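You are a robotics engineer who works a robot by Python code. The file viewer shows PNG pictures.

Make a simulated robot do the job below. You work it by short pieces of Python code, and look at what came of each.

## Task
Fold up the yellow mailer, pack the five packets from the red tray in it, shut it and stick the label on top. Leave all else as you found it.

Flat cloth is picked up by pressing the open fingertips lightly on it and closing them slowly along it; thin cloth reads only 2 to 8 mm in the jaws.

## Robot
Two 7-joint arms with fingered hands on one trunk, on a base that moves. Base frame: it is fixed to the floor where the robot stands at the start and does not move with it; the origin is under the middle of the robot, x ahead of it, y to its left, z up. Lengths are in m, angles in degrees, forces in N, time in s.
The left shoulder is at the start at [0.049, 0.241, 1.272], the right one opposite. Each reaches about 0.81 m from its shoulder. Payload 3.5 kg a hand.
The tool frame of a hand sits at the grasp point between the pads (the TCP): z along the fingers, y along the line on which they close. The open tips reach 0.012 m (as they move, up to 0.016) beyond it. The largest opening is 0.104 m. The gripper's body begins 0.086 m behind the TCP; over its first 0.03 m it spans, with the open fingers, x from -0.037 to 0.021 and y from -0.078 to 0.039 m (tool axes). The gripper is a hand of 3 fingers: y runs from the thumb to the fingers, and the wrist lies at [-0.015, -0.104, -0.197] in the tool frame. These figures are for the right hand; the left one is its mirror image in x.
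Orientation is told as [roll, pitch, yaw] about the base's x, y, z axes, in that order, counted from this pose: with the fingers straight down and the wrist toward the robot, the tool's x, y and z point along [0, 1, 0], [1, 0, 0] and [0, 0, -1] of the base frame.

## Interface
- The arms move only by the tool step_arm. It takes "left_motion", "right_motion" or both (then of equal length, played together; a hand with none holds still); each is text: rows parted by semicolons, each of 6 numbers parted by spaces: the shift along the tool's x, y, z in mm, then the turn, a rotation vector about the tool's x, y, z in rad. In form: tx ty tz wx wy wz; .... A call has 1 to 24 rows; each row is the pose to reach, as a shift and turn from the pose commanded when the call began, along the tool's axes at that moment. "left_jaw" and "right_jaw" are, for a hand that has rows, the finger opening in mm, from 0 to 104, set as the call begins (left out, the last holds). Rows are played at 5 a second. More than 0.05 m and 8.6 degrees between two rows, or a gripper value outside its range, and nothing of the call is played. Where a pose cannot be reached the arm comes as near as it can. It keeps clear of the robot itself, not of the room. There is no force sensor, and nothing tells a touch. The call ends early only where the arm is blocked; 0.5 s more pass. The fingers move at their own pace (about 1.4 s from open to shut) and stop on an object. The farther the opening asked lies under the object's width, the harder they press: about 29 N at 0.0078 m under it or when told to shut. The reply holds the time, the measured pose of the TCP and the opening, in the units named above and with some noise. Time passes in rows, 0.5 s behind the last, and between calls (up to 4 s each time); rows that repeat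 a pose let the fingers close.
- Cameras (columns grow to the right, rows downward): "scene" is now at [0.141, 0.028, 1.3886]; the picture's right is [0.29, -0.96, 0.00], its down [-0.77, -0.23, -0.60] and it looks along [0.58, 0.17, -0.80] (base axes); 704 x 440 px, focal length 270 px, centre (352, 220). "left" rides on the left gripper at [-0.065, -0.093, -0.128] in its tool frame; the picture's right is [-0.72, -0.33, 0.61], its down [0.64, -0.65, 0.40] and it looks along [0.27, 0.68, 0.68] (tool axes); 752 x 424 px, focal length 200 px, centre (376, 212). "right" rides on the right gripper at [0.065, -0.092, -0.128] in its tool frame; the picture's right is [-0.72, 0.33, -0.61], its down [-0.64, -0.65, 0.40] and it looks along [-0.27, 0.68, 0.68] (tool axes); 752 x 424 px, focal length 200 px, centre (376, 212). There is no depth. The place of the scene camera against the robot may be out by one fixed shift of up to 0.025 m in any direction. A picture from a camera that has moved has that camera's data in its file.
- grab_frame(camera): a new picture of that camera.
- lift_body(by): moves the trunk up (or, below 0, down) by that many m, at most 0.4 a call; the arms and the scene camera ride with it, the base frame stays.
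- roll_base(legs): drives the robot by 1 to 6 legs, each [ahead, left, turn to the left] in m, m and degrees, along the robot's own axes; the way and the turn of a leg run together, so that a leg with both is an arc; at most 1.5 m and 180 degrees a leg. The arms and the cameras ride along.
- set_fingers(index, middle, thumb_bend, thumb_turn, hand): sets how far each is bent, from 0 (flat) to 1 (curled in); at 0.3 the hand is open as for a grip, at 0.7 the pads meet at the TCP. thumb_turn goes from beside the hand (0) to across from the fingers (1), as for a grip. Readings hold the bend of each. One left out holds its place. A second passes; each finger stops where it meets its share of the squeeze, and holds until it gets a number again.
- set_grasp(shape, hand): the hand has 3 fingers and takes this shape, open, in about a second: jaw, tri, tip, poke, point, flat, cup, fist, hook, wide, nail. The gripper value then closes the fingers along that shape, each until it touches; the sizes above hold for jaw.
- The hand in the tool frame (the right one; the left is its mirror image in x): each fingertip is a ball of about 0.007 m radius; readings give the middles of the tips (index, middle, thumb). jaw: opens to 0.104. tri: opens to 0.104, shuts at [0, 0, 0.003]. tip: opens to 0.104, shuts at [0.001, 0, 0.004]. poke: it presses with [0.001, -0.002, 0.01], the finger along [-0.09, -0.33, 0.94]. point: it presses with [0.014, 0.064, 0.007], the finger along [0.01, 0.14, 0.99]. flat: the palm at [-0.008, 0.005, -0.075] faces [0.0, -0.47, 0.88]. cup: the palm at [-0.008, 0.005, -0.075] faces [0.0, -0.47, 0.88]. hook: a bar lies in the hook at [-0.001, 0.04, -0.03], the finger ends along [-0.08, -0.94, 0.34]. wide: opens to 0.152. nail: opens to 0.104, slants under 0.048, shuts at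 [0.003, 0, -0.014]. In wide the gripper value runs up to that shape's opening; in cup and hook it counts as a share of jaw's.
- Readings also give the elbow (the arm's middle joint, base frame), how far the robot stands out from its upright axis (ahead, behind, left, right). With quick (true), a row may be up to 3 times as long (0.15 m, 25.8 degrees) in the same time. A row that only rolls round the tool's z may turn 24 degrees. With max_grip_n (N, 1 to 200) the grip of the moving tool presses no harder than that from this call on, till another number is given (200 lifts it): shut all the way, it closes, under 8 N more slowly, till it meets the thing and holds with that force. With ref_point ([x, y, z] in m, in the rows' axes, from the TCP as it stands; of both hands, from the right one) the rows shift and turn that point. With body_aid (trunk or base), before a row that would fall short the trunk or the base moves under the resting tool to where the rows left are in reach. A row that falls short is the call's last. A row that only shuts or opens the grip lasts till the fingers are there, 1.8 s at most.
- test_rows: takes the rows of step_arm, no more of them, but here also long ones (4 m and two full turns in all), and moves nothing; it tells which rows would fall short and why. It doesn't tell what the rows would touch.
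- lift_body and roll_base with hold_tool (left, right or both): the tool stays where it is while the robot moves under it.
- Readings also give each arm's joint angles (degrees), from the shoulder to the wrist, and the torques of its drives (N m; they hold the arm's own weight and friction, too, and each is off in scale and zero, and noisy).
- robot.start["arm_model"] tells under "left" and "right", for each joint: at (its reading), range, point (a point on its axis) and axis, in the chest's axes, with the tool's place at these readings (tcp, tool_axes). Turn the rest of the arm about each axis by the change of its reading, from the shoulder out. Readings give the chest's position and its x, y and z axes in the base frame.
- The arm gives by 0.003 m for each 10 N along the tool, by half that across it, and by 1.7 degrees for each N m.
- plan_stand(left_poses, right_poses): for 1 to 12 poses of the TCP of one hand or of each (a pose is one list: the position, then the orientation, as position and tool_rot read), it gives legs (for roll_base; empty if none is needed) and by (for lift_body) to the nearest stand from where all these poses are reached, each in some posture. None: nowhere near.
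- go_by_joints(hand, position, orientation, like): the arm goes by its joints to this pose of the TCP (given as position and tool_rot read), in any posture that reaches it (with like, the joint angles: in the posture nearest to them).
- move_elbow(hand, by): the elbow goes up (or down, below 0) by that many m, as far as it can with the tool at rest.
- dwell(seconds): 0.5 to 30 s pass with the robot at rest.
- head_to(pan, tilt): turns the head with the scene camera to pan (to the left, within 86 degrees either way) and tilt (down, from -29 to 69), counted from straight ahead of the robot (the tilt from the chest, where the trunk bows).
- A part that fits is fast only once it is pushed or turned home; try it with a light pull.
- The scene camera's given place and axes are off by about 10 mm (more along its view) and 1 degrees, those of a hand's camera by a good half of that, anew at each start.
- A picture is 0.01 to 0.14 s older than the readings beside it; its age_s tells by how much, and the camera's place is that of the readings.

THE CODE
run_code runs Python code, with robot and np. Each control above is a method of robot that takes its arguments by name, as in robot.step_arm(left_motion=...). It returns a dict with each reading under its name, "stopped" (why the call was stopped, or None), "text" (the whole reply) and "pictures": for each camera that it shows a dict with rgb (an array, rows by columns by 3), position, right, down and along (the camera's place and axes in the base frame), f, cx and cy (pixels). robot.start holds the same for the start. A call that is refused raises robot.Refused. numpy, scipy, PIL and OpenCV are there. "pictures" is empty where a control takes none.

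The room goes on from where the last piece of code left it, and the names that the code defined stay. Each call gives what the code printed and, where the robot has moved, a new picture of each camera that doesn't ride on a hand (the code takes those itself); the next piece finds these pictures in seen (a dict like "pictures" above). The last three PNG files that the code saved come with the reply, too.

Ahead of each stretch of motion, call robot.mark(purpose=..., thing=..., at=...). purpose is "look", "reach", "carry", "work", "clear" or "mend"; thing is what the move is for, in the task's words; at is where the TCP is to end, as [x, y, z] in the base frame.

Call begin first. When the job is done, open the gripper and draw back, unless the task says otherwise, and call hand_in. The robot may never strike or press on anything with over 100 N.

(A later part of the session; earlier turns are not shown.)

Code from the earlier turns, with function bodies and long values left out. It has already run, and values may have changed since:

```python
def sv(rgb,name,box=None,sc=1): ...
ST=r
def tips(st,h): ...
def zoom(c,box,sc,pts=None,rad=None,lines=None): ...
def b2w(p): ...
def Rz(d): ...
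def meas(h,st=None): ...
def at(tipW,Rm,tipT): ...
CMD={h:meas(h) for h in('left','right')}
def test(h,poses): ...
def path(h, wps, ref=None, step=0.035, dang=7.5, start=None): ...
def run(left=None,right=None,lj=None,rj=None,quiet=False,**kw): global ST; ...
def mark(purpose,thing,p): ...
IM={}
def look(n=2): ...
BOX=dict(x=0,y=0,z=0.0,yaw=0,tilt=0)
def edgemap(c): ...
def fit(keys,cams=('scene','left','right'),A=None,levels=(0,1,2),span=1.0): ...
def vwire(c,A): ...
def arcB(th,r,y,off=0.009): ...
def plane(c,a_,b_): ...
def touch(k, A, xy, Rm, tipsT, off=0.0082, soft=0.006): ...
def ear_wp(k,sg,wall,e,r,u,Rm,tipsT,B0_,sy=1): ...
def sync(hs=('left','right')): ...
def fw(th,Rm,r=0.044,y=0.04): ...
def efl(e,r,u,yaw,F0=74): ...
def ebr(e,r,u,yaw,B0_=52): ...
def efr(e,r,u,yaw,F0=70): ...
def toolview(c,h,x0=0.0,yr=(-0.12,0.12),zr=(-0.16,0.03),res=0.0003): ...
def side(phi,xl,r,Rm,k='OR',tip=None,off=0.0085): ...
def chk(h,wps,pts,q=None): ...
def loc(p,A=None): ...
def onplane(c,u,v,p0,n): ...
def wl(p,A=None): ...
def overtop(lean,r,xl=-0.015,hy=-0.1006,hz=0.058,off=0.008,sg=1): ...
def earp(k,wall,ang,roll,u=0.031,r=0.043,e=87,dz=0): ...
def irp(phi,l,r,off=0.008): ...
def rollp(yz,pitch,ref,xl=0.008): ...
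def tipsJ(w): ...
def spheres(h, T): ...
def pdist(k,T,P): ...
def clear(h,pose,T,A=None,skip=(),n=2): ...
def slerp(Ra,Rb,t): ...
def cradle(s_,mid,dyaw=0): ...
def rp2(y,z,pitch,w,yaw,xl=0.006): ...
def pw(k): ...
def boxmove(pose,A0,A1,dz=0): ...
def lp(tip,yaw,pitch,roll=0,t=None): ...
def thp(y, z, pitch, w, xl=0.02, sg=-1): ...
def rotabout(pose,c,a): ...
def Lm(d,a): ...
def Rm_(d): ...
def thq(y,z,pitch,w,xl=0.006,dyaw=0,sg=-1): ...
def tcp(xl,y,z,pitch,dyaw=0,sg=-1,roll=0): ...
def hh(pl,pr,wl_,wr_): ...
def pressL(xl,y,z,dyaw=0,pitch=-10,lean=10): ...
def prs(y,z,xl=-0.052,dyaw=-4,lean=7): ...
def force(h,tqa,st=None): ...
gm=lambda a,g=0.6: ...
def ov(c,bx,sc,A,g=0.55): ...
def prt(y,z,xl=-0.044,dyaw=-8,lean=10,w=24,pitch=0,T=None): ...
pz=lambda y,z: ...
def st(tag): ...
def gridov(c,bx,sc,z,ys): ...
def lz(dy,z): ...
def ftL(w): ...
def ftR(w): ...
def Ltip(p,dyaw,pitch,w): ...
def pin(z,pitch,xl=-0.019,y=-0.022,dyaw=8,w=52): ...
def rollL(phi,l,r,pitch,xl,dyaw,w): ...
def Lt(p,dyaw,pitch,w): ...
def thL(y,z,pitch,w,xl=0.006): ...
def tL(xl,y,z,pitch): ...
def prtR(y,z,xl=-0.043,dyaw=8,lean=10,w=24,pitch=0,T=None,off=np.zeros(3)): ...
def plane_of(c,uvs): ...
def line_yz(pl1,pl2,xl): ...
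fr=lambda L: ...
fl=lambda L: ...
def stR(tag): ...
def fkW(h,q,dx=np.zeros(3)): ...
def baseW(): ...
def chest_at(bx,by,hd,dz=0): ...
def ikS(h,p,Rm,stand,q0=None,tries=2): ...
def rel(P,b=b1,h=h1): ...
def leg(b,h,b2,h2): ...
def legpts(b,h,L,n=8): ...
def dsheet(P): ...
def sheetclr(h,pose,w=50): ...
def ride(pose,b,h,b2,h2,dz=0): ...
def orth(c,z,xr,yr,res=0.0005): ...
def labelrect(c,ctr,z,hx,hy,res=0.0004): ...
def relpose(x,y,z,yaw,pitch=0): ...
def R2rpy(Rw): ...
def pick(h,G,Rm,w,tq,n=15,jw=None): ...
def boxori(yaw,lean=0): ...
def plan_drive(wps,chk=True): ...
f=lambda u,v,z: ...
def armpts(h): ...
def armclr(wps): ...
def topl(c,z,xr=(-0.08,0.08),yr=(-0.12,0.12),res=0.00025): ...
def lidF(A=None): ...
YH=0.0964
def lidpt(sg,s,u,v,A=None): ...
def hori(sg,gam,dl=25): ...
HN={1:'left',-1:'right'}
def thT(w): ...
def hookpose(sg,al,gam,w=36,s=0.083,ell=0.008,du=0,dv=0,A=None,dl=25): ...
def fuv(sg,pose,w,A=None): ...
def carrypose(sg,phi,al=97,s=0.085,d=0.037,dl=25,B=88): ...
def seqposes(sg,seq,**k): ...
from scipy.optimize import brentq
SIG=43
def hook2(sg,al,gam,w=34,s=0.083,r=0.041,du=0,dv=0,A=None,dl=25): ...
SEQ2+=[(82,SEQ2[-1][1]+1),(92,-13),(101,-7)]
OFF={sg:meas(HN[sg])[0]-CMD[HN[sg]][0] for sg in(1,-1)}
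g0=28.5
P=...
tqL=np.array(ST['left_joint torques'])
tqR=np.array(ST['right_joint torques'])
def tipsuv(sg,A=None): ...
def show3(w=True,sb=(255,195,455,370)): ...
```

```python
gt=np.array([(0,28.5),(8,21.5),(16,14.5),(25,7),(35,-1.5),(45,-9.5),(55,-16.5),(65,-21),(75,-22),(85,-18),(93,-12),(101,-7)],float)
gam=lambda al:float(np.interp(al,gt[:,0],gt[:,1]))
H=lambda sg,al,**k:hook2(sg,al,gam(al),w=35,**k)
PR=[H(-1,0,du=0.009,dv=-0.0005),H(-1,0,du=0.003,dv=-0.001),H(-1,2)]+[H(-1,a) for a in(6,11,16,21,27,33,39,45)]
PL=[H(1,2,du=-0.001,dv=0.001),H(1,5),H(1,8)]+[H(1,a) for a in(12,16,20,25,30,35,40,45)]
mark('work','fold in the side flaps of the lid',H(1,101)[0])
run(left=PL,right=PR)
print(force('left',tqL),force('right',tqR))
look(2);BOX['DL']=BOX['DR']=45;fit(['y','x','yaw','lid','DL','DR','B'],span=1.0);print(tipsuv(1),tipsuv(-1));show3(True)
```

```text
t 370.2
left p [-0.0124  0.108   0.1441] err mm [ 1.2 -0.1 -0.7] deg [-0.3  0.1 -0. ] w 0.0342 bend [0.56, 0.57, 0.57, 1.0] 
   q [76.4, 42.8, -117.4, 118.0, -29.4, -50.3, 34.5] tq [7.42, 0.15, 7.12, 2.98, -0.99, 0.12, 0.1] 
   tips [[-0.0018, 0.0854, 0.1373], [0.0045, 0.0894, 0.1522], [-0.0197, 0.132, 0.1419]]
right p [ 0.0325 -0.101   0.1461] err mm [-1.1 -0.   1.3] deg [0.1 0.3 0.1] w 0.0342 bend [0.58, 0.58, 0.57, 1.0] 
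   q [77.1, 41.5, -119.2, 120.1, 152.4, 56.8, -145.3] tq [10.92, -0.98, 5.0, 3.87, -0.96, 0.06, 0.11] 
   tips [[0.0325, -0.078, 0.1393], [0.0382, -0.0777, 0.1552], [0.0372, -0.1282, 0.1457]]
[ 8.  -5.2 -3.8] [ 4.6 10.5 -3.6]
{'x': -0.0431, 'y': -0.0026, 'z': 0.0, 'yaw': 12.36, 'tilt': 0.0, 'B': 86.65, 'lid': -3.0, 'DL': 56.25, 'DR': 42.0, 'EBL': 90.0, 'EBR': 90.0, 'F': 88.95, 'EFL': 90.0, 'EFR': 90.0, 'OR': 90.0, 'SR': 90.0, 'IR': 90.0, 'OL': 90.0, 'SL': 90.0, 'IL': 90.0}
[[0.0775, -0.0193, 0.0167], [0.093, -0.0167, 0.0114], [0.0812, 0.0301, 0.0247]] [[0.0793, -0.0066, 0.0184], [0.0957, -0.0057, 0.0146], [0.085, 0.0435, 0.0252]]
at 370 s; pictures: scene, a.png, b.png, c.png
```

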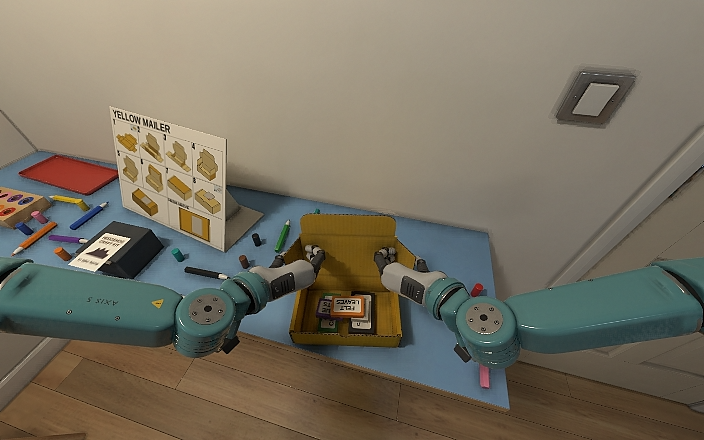

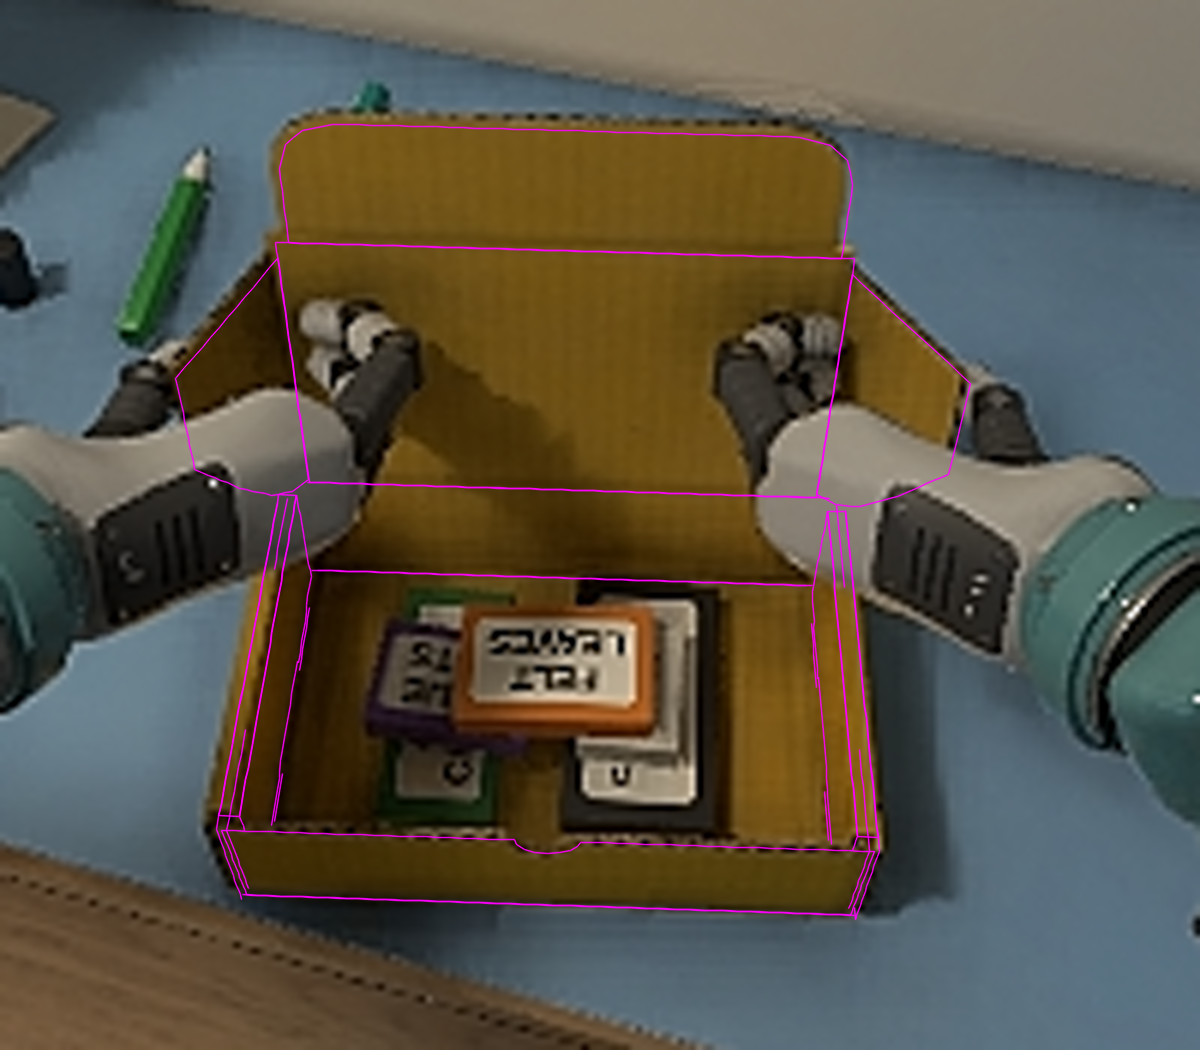

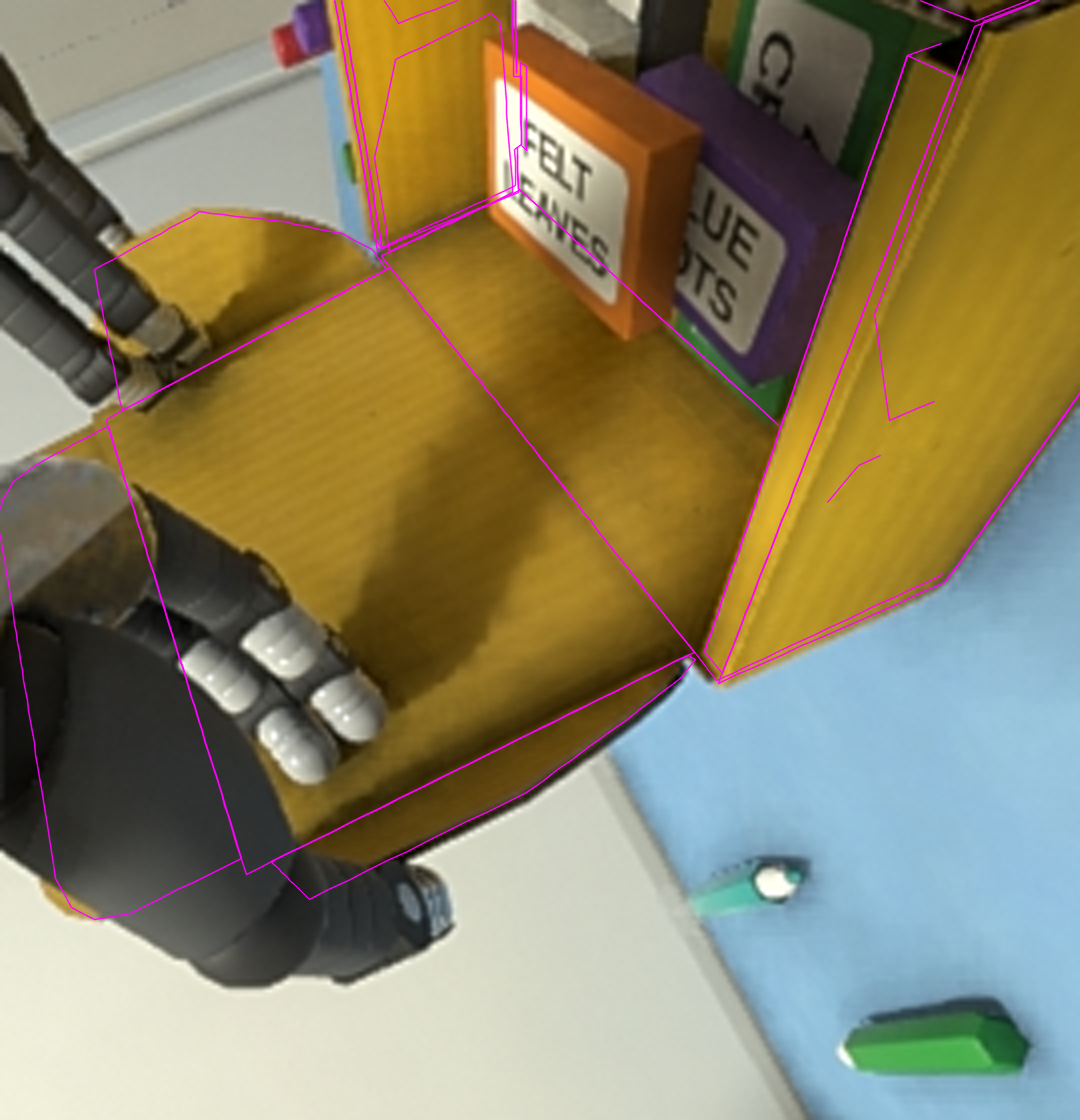

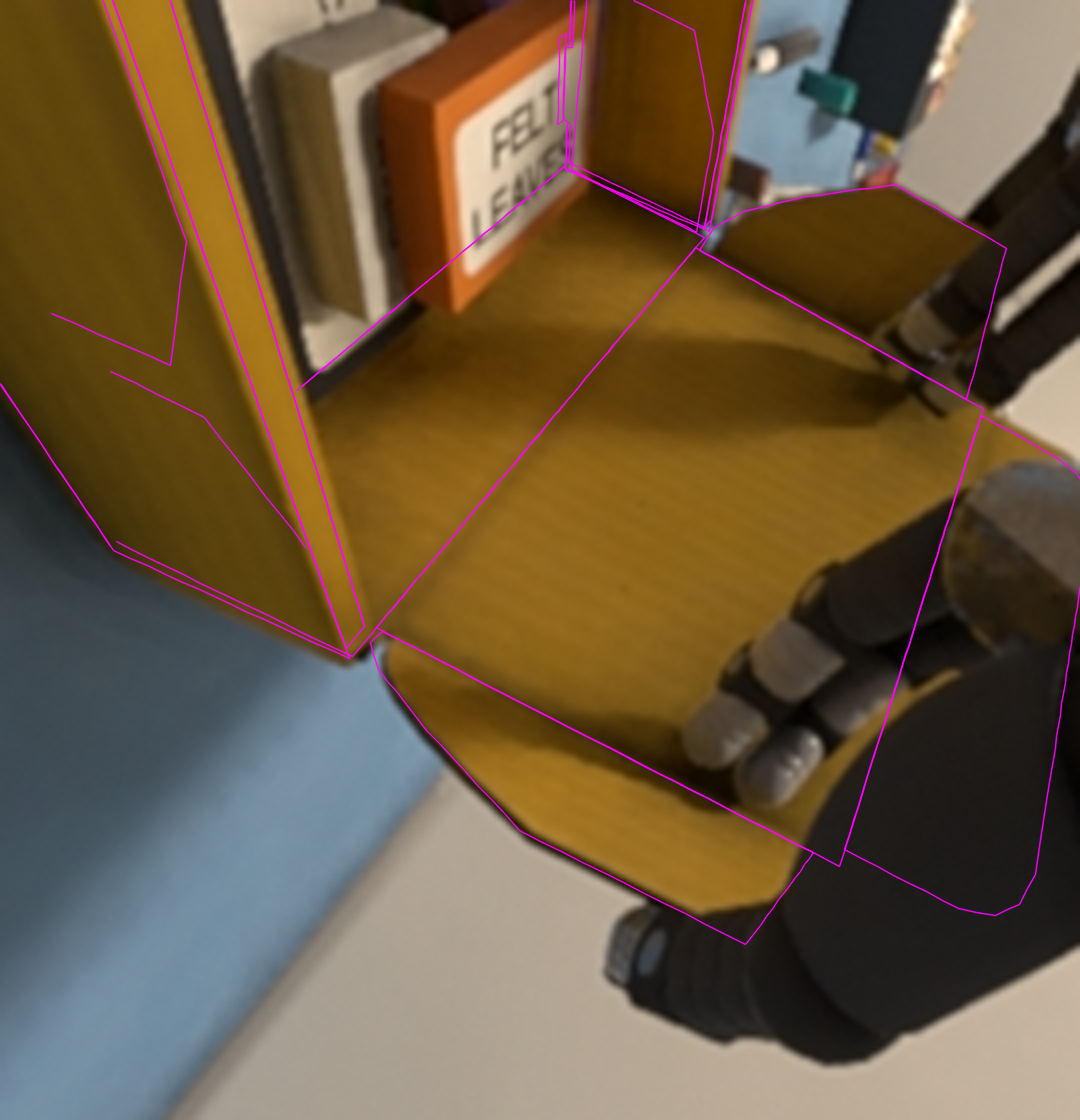

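```python
def TH(sg,u,v,g,s=0.083,w=35):
    Rm=hori(sg,g);return at(lidpt(sg,s,u,v),Rm,thT(w)),Rm
PR=[TH(-1,*x) for x in[(0.038,0.025,-9.5),(0.033,0.026,-10),(0.028,0.028,-12),(0.023,0.031,-14),(0.017,0.034,-15),(0.011,0.036,-13),(0.005,0.0375,-9),(0.000,0.038,-5)]]
PL=[TH(1,*x) for x in[(0.028,0.025,-9.5),(0.026,0.026,-10),(0.023,0.028,-12),(0.020,0.031,-14),(0.015,0.034,-15),(0.010,0.036,-13),(0.005,0.0375,-9),(0.000,0.038,-5)]]
print([hh(a,b,35,35)[0] for a,b in zip(PL,PR)])
run(left=PL,right=PR)
look(2);BOX['DL']=106;BOX['DR']=98;fit(['y','x','yaw','lid','DL','DR','B'],span=1.0);print(tipsuv(1),tipsuv(-1));show3(True)
```

```text
[102.7, 95.3, 85.2, 74.9, 62.9, 54.0, 47.2, 41.1]
t 372.3
left p [-0.0202  0.0763  0.148 ] err mm [0.8 1.6 1.6] deg [0.1 0.  0.2] w 0.0342 bend [0.56, 0.56, 0.57, 1.0] 
   q [76.3, 40.0, -117.9, 119.2, -29.3, -50.1, 32.4] tq [7.58, -0.6, 7.23, 3.15, -0.97, 0.07, 0.07] 
   tips [[-0.0115, 0.0529, 0.1411], [-0.0047, 0.0547, 0.156], [-0.0256, 0.1008, 0.146]]
right p [ 0.0098 -0.0649  0.1475] err mm [ 0.5 -1.3  1.1] deg [ 0.2  0.1 -0.1] w 0.0366 bend [0.56, 0.56, 0.56, 1.0] 
   q [76.2, 36.3, -118.9, 120.0, 153.1, 58.0, -147.1] tq [11.44, -0.43, 4.35, 3.97, -0.93, -0.12, 0.12] 
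   tips [[0.0069, -0.0401, 0.1402], [0.0146, -0.0393, 0.1561], [0.0162, -0.0913, 0.1466]]
{'x': -0.0446, 'y': -0.0021, 'z': 0.0, 'yaw': 13.935, 'tilt': 0.0, 'B': 86.65, 'lid': -3.75, 'DL': 106.0, 'DR': 98.0, 'EBL': 90.0, 'EBR': 90.0, 'F': 88.95, 'EFL': 90.0, 'EFR': 90.0, 'OR': 90.0, 'SR': 90.0, 'IR': 90.0, 'OL': 90.0, 'SL': 90.0, 'IL': 90.0}
[[0.0793, -0.051, 0.0318], [0.095, -0.0508, 0.0268], [0.0839, -0.0011, 0.0346]] [[0.0779, -0.0471, 0.0363], [0.0946, -0.046, 0.0306], [0.0838, 0.0048, 0.0404]]
at 373 s; pictures: scene, a.png, b.png, c.png
```

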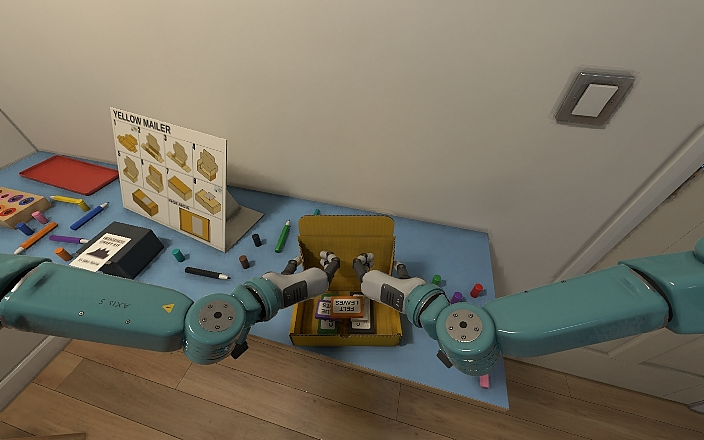

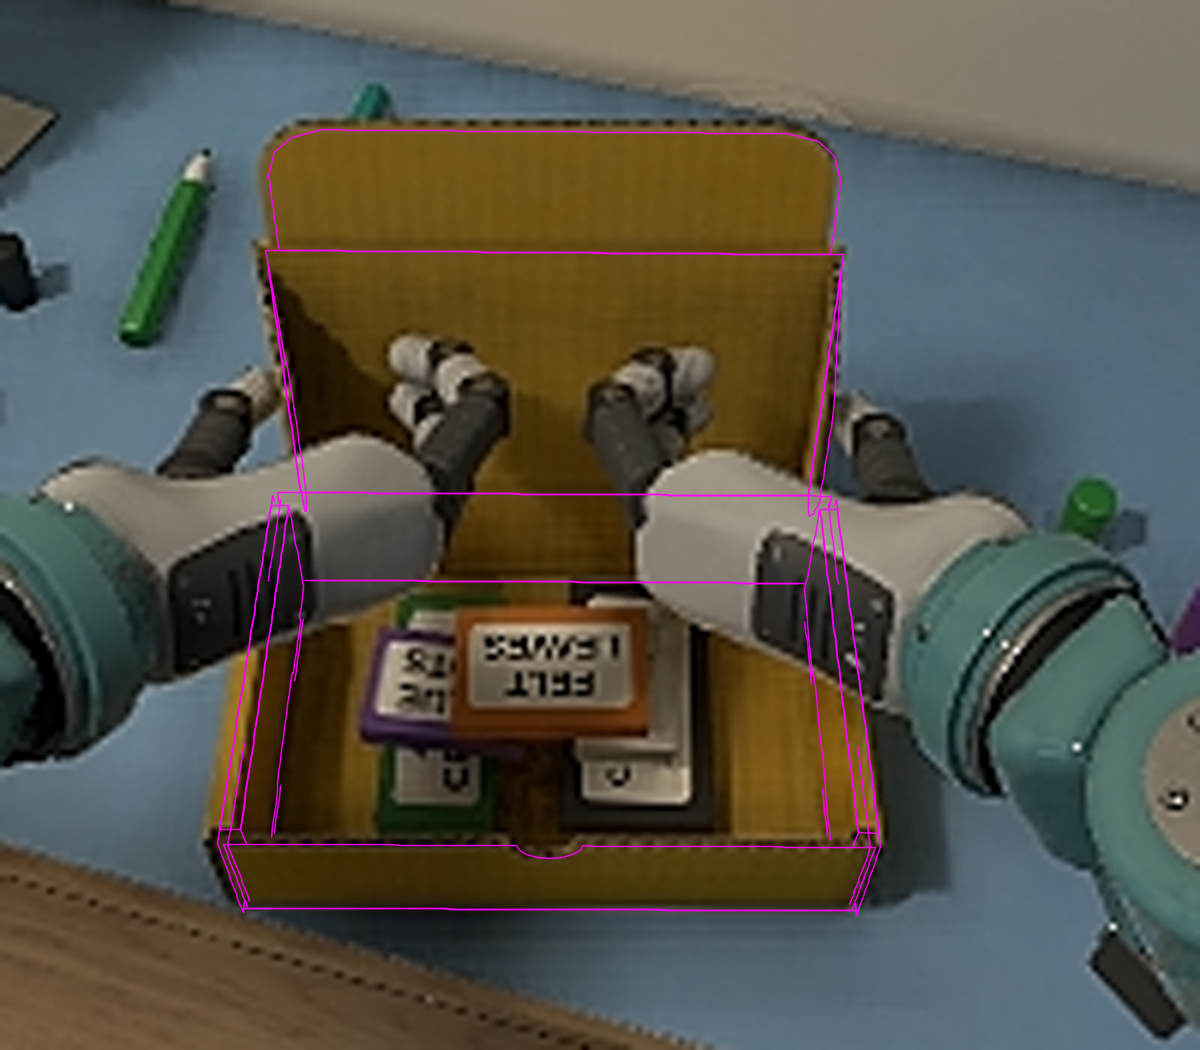

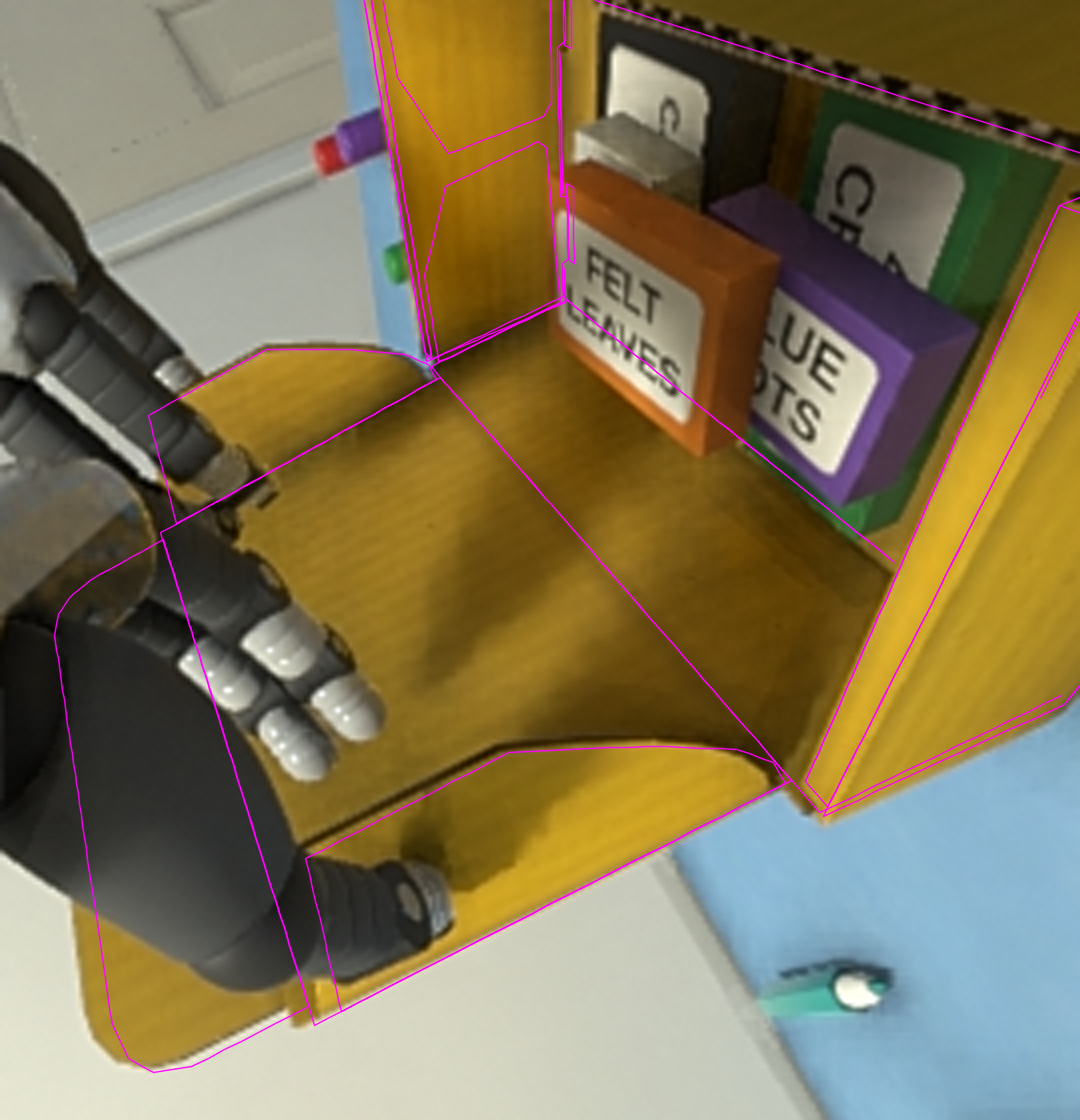

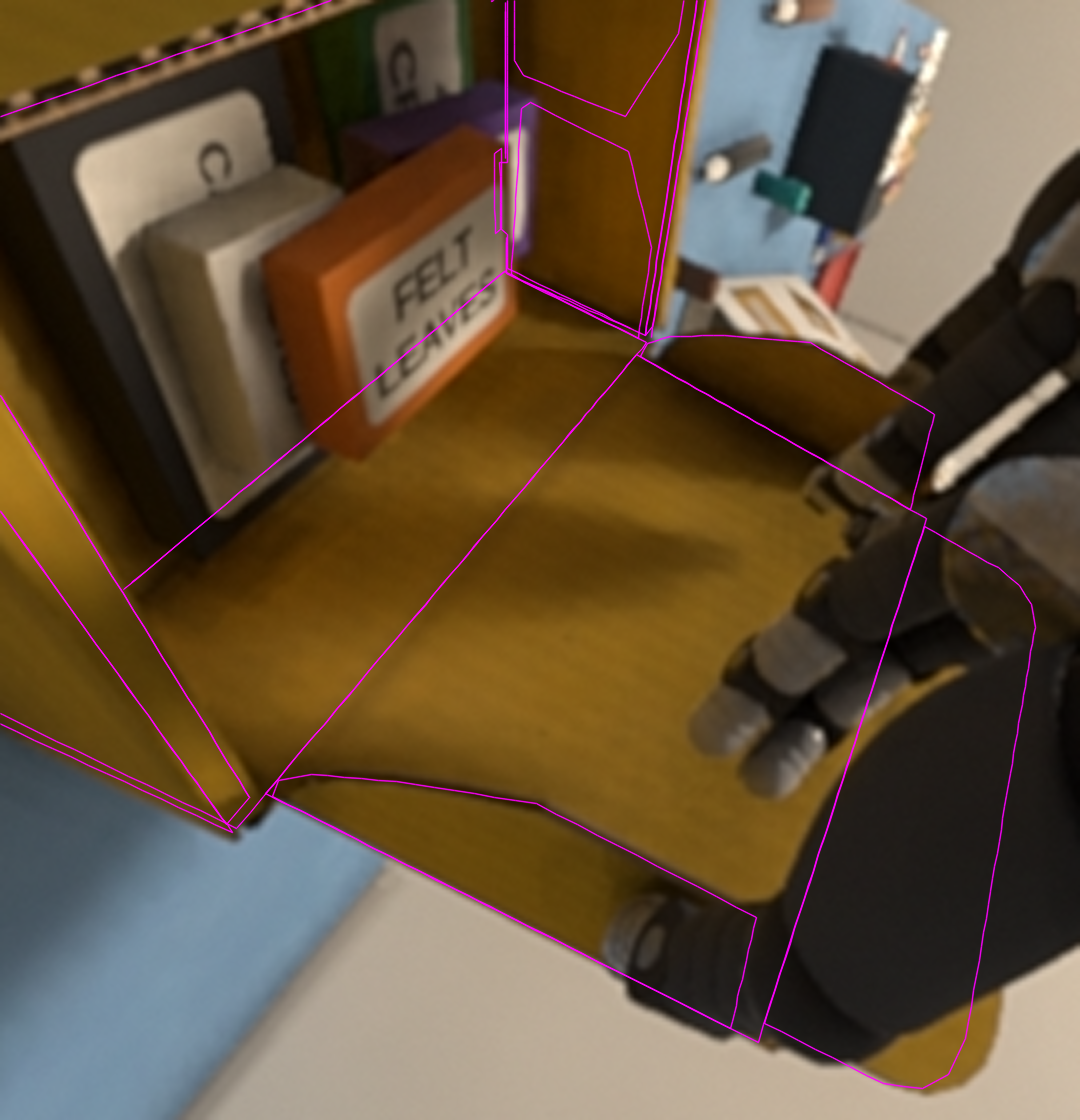

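```python
V={1:0.0345,-1:0.038}
P1={sg:[TH(sg,0.0095,V[sg],-3)] for sg in(1,-1)}
P2={sg:[TH(sg,0.0035,V[sg],-2,w=9),TH(sg,0.0025,V[sg],-1,w=1)]+[TH(sg,0.0025,V[sg],-1,w=1)]*2 for sg in(1,-1)}
run(left=P1[1],right=P1[-1],quiet=True)
run(left=P2[1],right=P2[-1],lj=0,rj=0,max_grip_n=22)
print(ST['left_fingertips'],ST['right_fingertips'])
look(2);fit(['y','x','yaw','lid','DL','DR','B'],span=0.7);print(tipsuv(1),tipsuv(-1));show3(True)
```

```text
t 375.5
left p [-0.028   0.0959  0.1476] err mm [-1.1  0.5  1.3] deg [0.2 0.1 0.3] w 0.003 bend [0.72, 0.73, 0.62, 1.0] 
   q [76.4, 45.4, -118.1, 119.8, -33.6, -43.8, 34.0] tq [7.55, 0.07, 6.58, 3.03, -0.76, -0.04, 0.01] 
   tips [[-0.0295, 0.0976, 0.1411], [-0.0234, 0.0991, 0.1572], [-0.0316, 0.1095, 0.1467]]
right p [ 0.013  -0.082   0.1482] err mm [-0.3 -1.2  1.4] deg [0.3 0.2 0.1] w 0.0079 bend [0.72, 0.73, 0.62, 1.0] 
   q [78.1, 42.4, -120.6, 120.4, 147.4, 47.8, -144.6] tq [10.46, -0.24, 4.79, 3.42, -0.84, 0.09, 0.1] 
   tips [[0.0134, -0.0839, 0.144], [0.0173, -0.0812, 0.1576], [0.0177, -0.0956, 0.1474]]
[[-0.0063, -0.002, 0.0018], [0.0109, -0.0019, 0.0007], [-0.0008, -0.0141, 0.0005]] [[0.0038, -0.002, 0.0018], [-0.0104, -0.0001, 0.0], [0.0, -0.0143, 0.0017]]
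{'x': -0.0498, 'y': -0.0016, 'z': 0.0, 'yaw': 14.11, 'tilt': 0.0, 'B': 86.65, 'lid': -4.5, 'DL': 89.65, 'DR': 86.15, 'EBL': 90.0, 'EBR': 90.0, 'F': 88.95, 'EFL': 90.0, 'EFR': 90.0, 'OR': 90.0, 'SR': 90.0, 'IR': 90.0, 'OL': 90.0, 'SL': 90.0, 'IL': 90.0}
[[0.0787, -0.0052, 0.0345], [0.0955, -0.0052, 0.0304], [0.0844, 0.0069, 0.0343]] [[0.0812, -0.0011, 0.0374], [0.0953, -0.0029, 0.0349], [0.0848, 0.0112, 0.0366]]
at 376 s; pictures: scene, a.png, b.png, c.png
```

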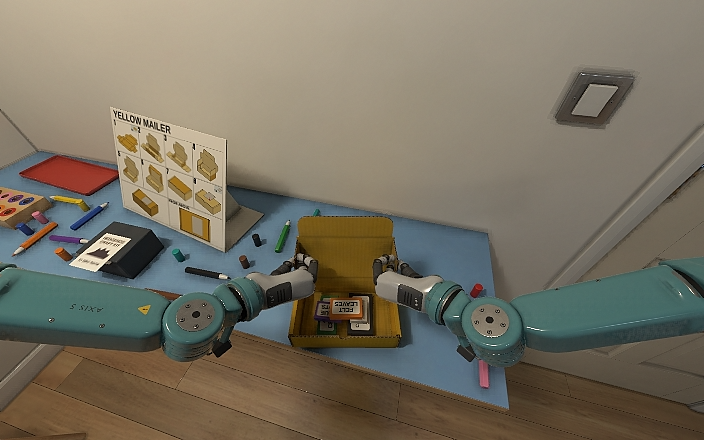

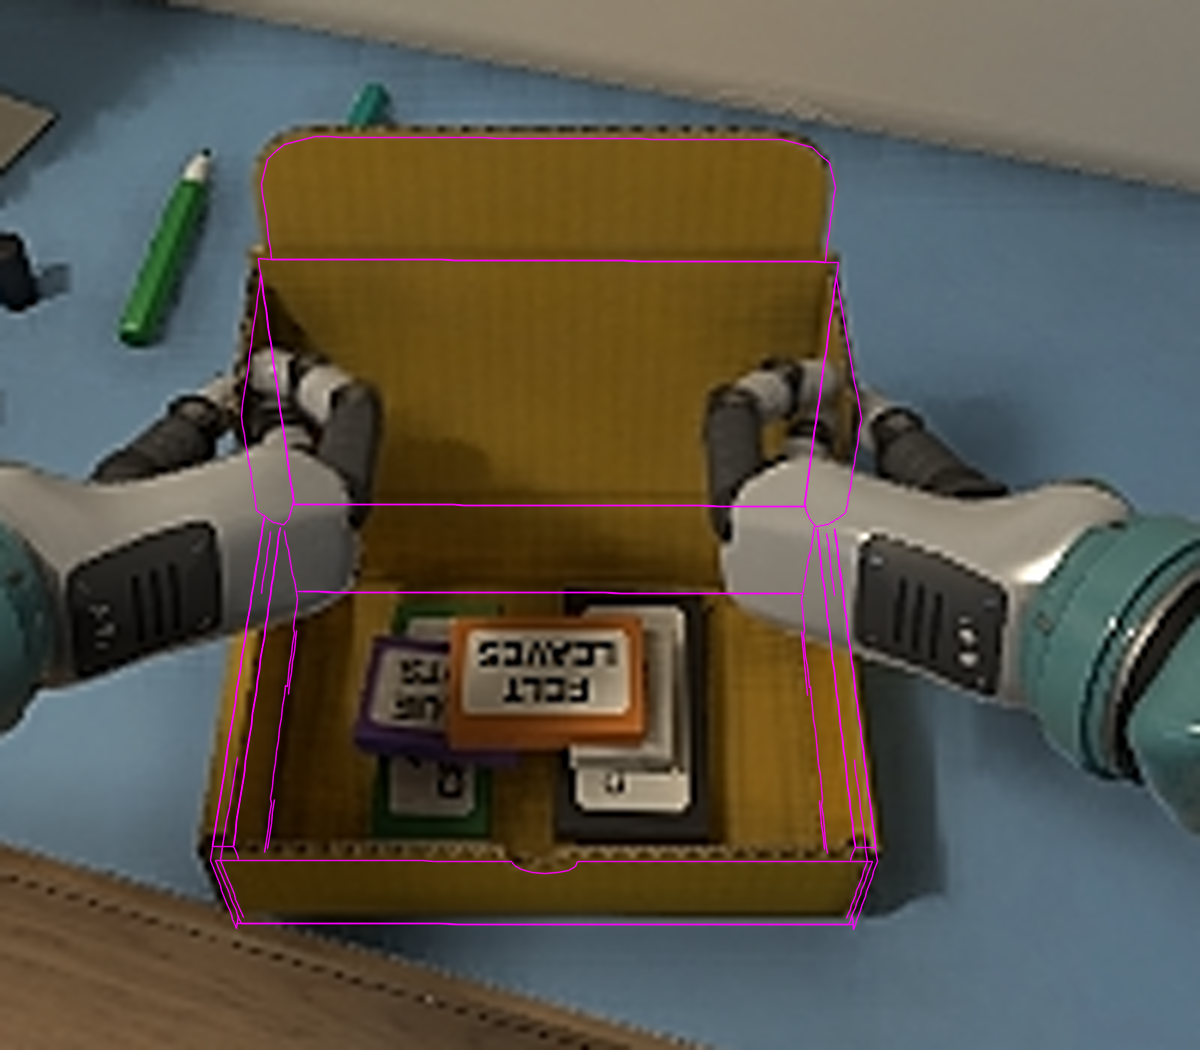

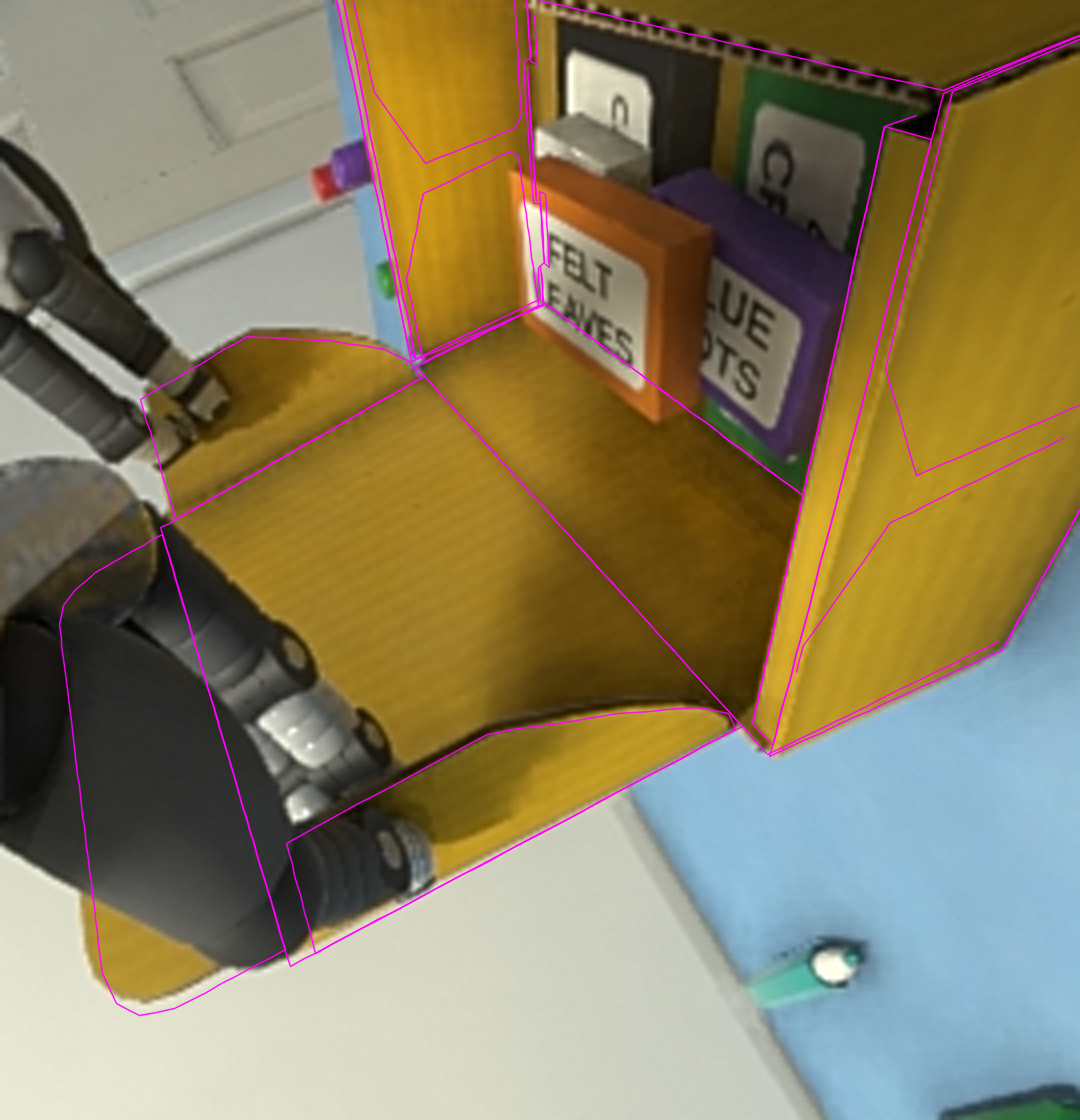

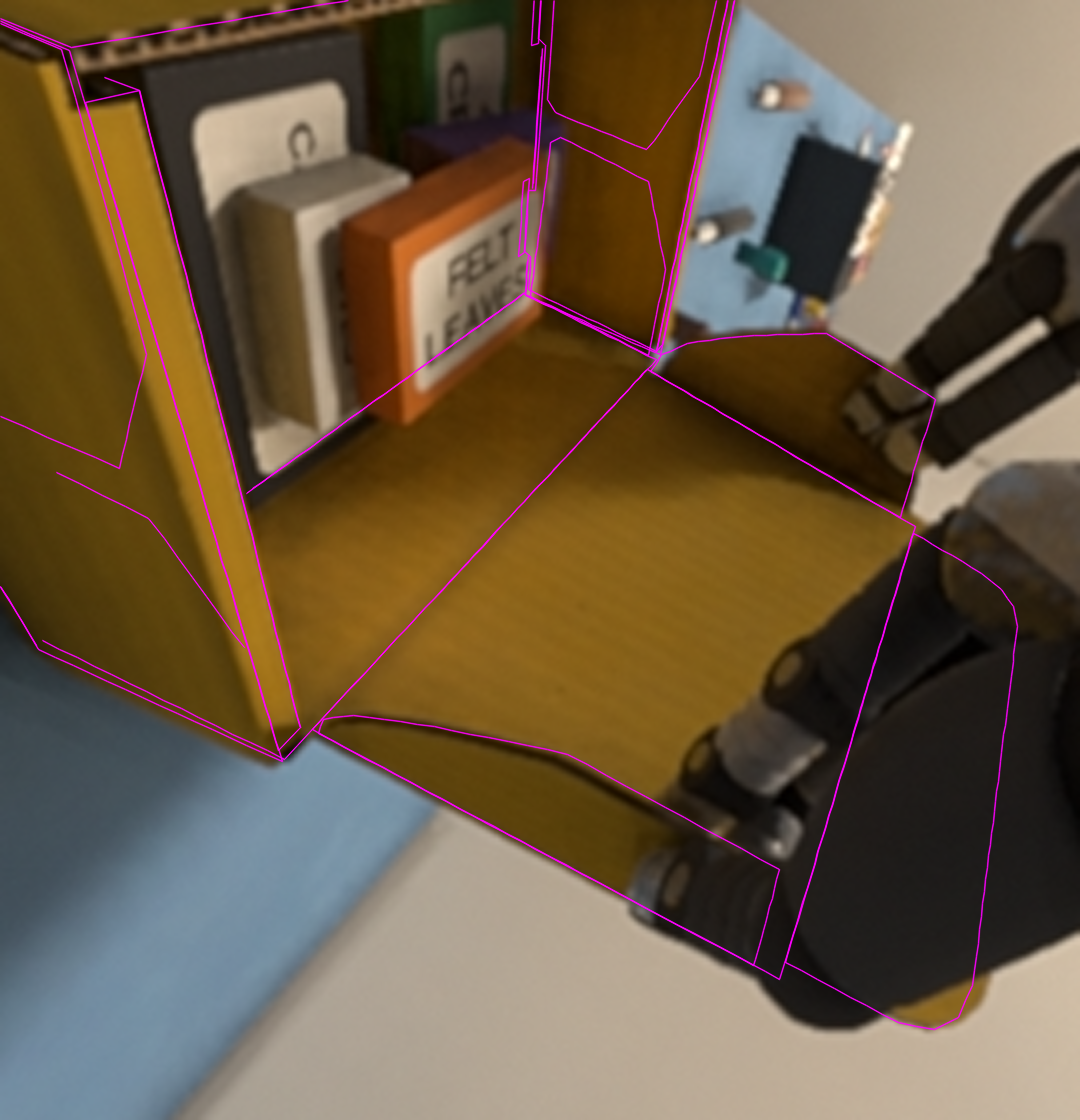

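```python
PT=np.array([0,-0.008,0.001])
o,es,ey,ev=lidF();BX0=dict(BOX);PC={}
for sg in(1,-1):
    p,Rm=CMD[HN[sg]];q=p+Rm@PT-o;PC[sg]=(q@es,sg*(q@ey)-YH,q@ev)
print(PC)
phi0=180-BOX['B']-BOX['lid'];print(phi0)
def CP(sg,phi,u=-0.0055,dx=0.004):
    f=(phi0-phi)/(phi0-32);B=BX0['B']+(89-BX0['B'])*min(1,f*2)
    A={**BX0,'B':B,'lid':180-phi-B,'DL':98,'DR':98};uu=PC[sg][1]+(u-PC[sg][1])*min(1,f*4)
    Rm=hori(sg,-1);return (at(lidpt(sg,PC[sg][0],uu,PC[sg][2],A)+Rz(BX0['yaw'])@np.array([dx*f,0,0]),Rm,PT),Rm),A
phis=[95,91,86,80,74,68,62,57,52]
P={sg:[CP(sg,p)[0] for p in phis] for sg in(1,-1)}
print([loc(p[0]).round(3).tolist() for p in P[1]])
mark('work','swing the lid down with its side flaps inside',CP(1,32)[0][0])
run(left=P[1],right=P[-1])
look(2);BOX.update({k:CP(1,52)[1][k] for k in('B','lid','DL','DR')});fit(['x','y','yaw','lid','DL','DR','B','T'],span=0.8);print(tipsuv(1),tipsuv(-1));show3(True)
```

```text
{1: (np.float64(0.08384542608781491), np.float64(8.884390222139993e-05), np.float64(0.03231309764708022)), -1: (np.float64(0.08371754404383683), np.float64(0.0038365135732150307), np.float64(0.03640804843140403))}
97.85
[[0.042, 0.088, 0.145], [0.036, 0.086, 0.143], [0.028, 0.084, 0.14], [0.02, 0.083, 0.136], [0.012, 0.083, 0.131], [0.005, 0.083, 0.125], [-0.002, 0.083, 0.118], [-0.006, 0.083, 0.112], [-0.01, 0.083, 0.105]]
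t 378.2
left p [-0.0797  0.0758  0.1082] err mm [ 0.3 -0.5  3.1] deg [ 0.3 -0.6  0.4] w 0.0 bend [0.72, 0.74, 0.62, 1.0] 
   q [67.5, 43.7, -121.3, 121.4, -43.4, -52.6, 34.8] tq [5.52, -0.28, 3.85, 3.54, -0.13, 0.45, 0.24] 
   tips [[-0.0815, 0.0782, 0.1016], [-0.0771, 0.0801, 0.1177], [-0.0823, 0.0909, 0.1059]]
right p [-0.0419 -0.0853  0.1052] err mm [ 0.6 -0.1  2.7] deg [ 0.3 -0.3 -0.4] w 0.0 bend [0.72, 0.73, 0.62, 1.0] 
   q [67.9, 39.6, -122.8, 120.7, 138.3, 56.7, -144.7] tq [7.68, -1.06, 2.77, 3.22, -0.26, -0.68, 0.33] 
   tips [[-0.0419, -0.0887, 0.0986], [-0.0369, -0.0884, 0.1145], [-0.0365, -0.101, 0.1051]]
{'x': -0.0477, 'y': -0.0011, 'z': 0.0, 'yaw': 13.585, 'tilt': 0.0, 'B': 89.0, 'lid': 38.25, 'DL': 73.25, 'DR': 85.1, 'EBL': 90.0, 'EBR': 90.0, 'F': 88.95, 'EFL': 90.0, 'EFR': 90.0, 'OR': 90.0, 'SR': 90.0, 'IR': 90.0, 'OL': 90.0, 'SL': 90.0, 'IL': 90.0, 'T': -5.7}
[[0.0821, -0.0113, 0.0369], [0.0921, -0.0105, 0.0234], [0.0842, 0.0011, 0.0325]] [[0.0802, -0.0099, 0.0393], [0.0898, -0.009, 0.0257], [0.0839, 0.0034, 0.0335]]
at 378 s; pictures: scene, a.png, b.png, c.png
```

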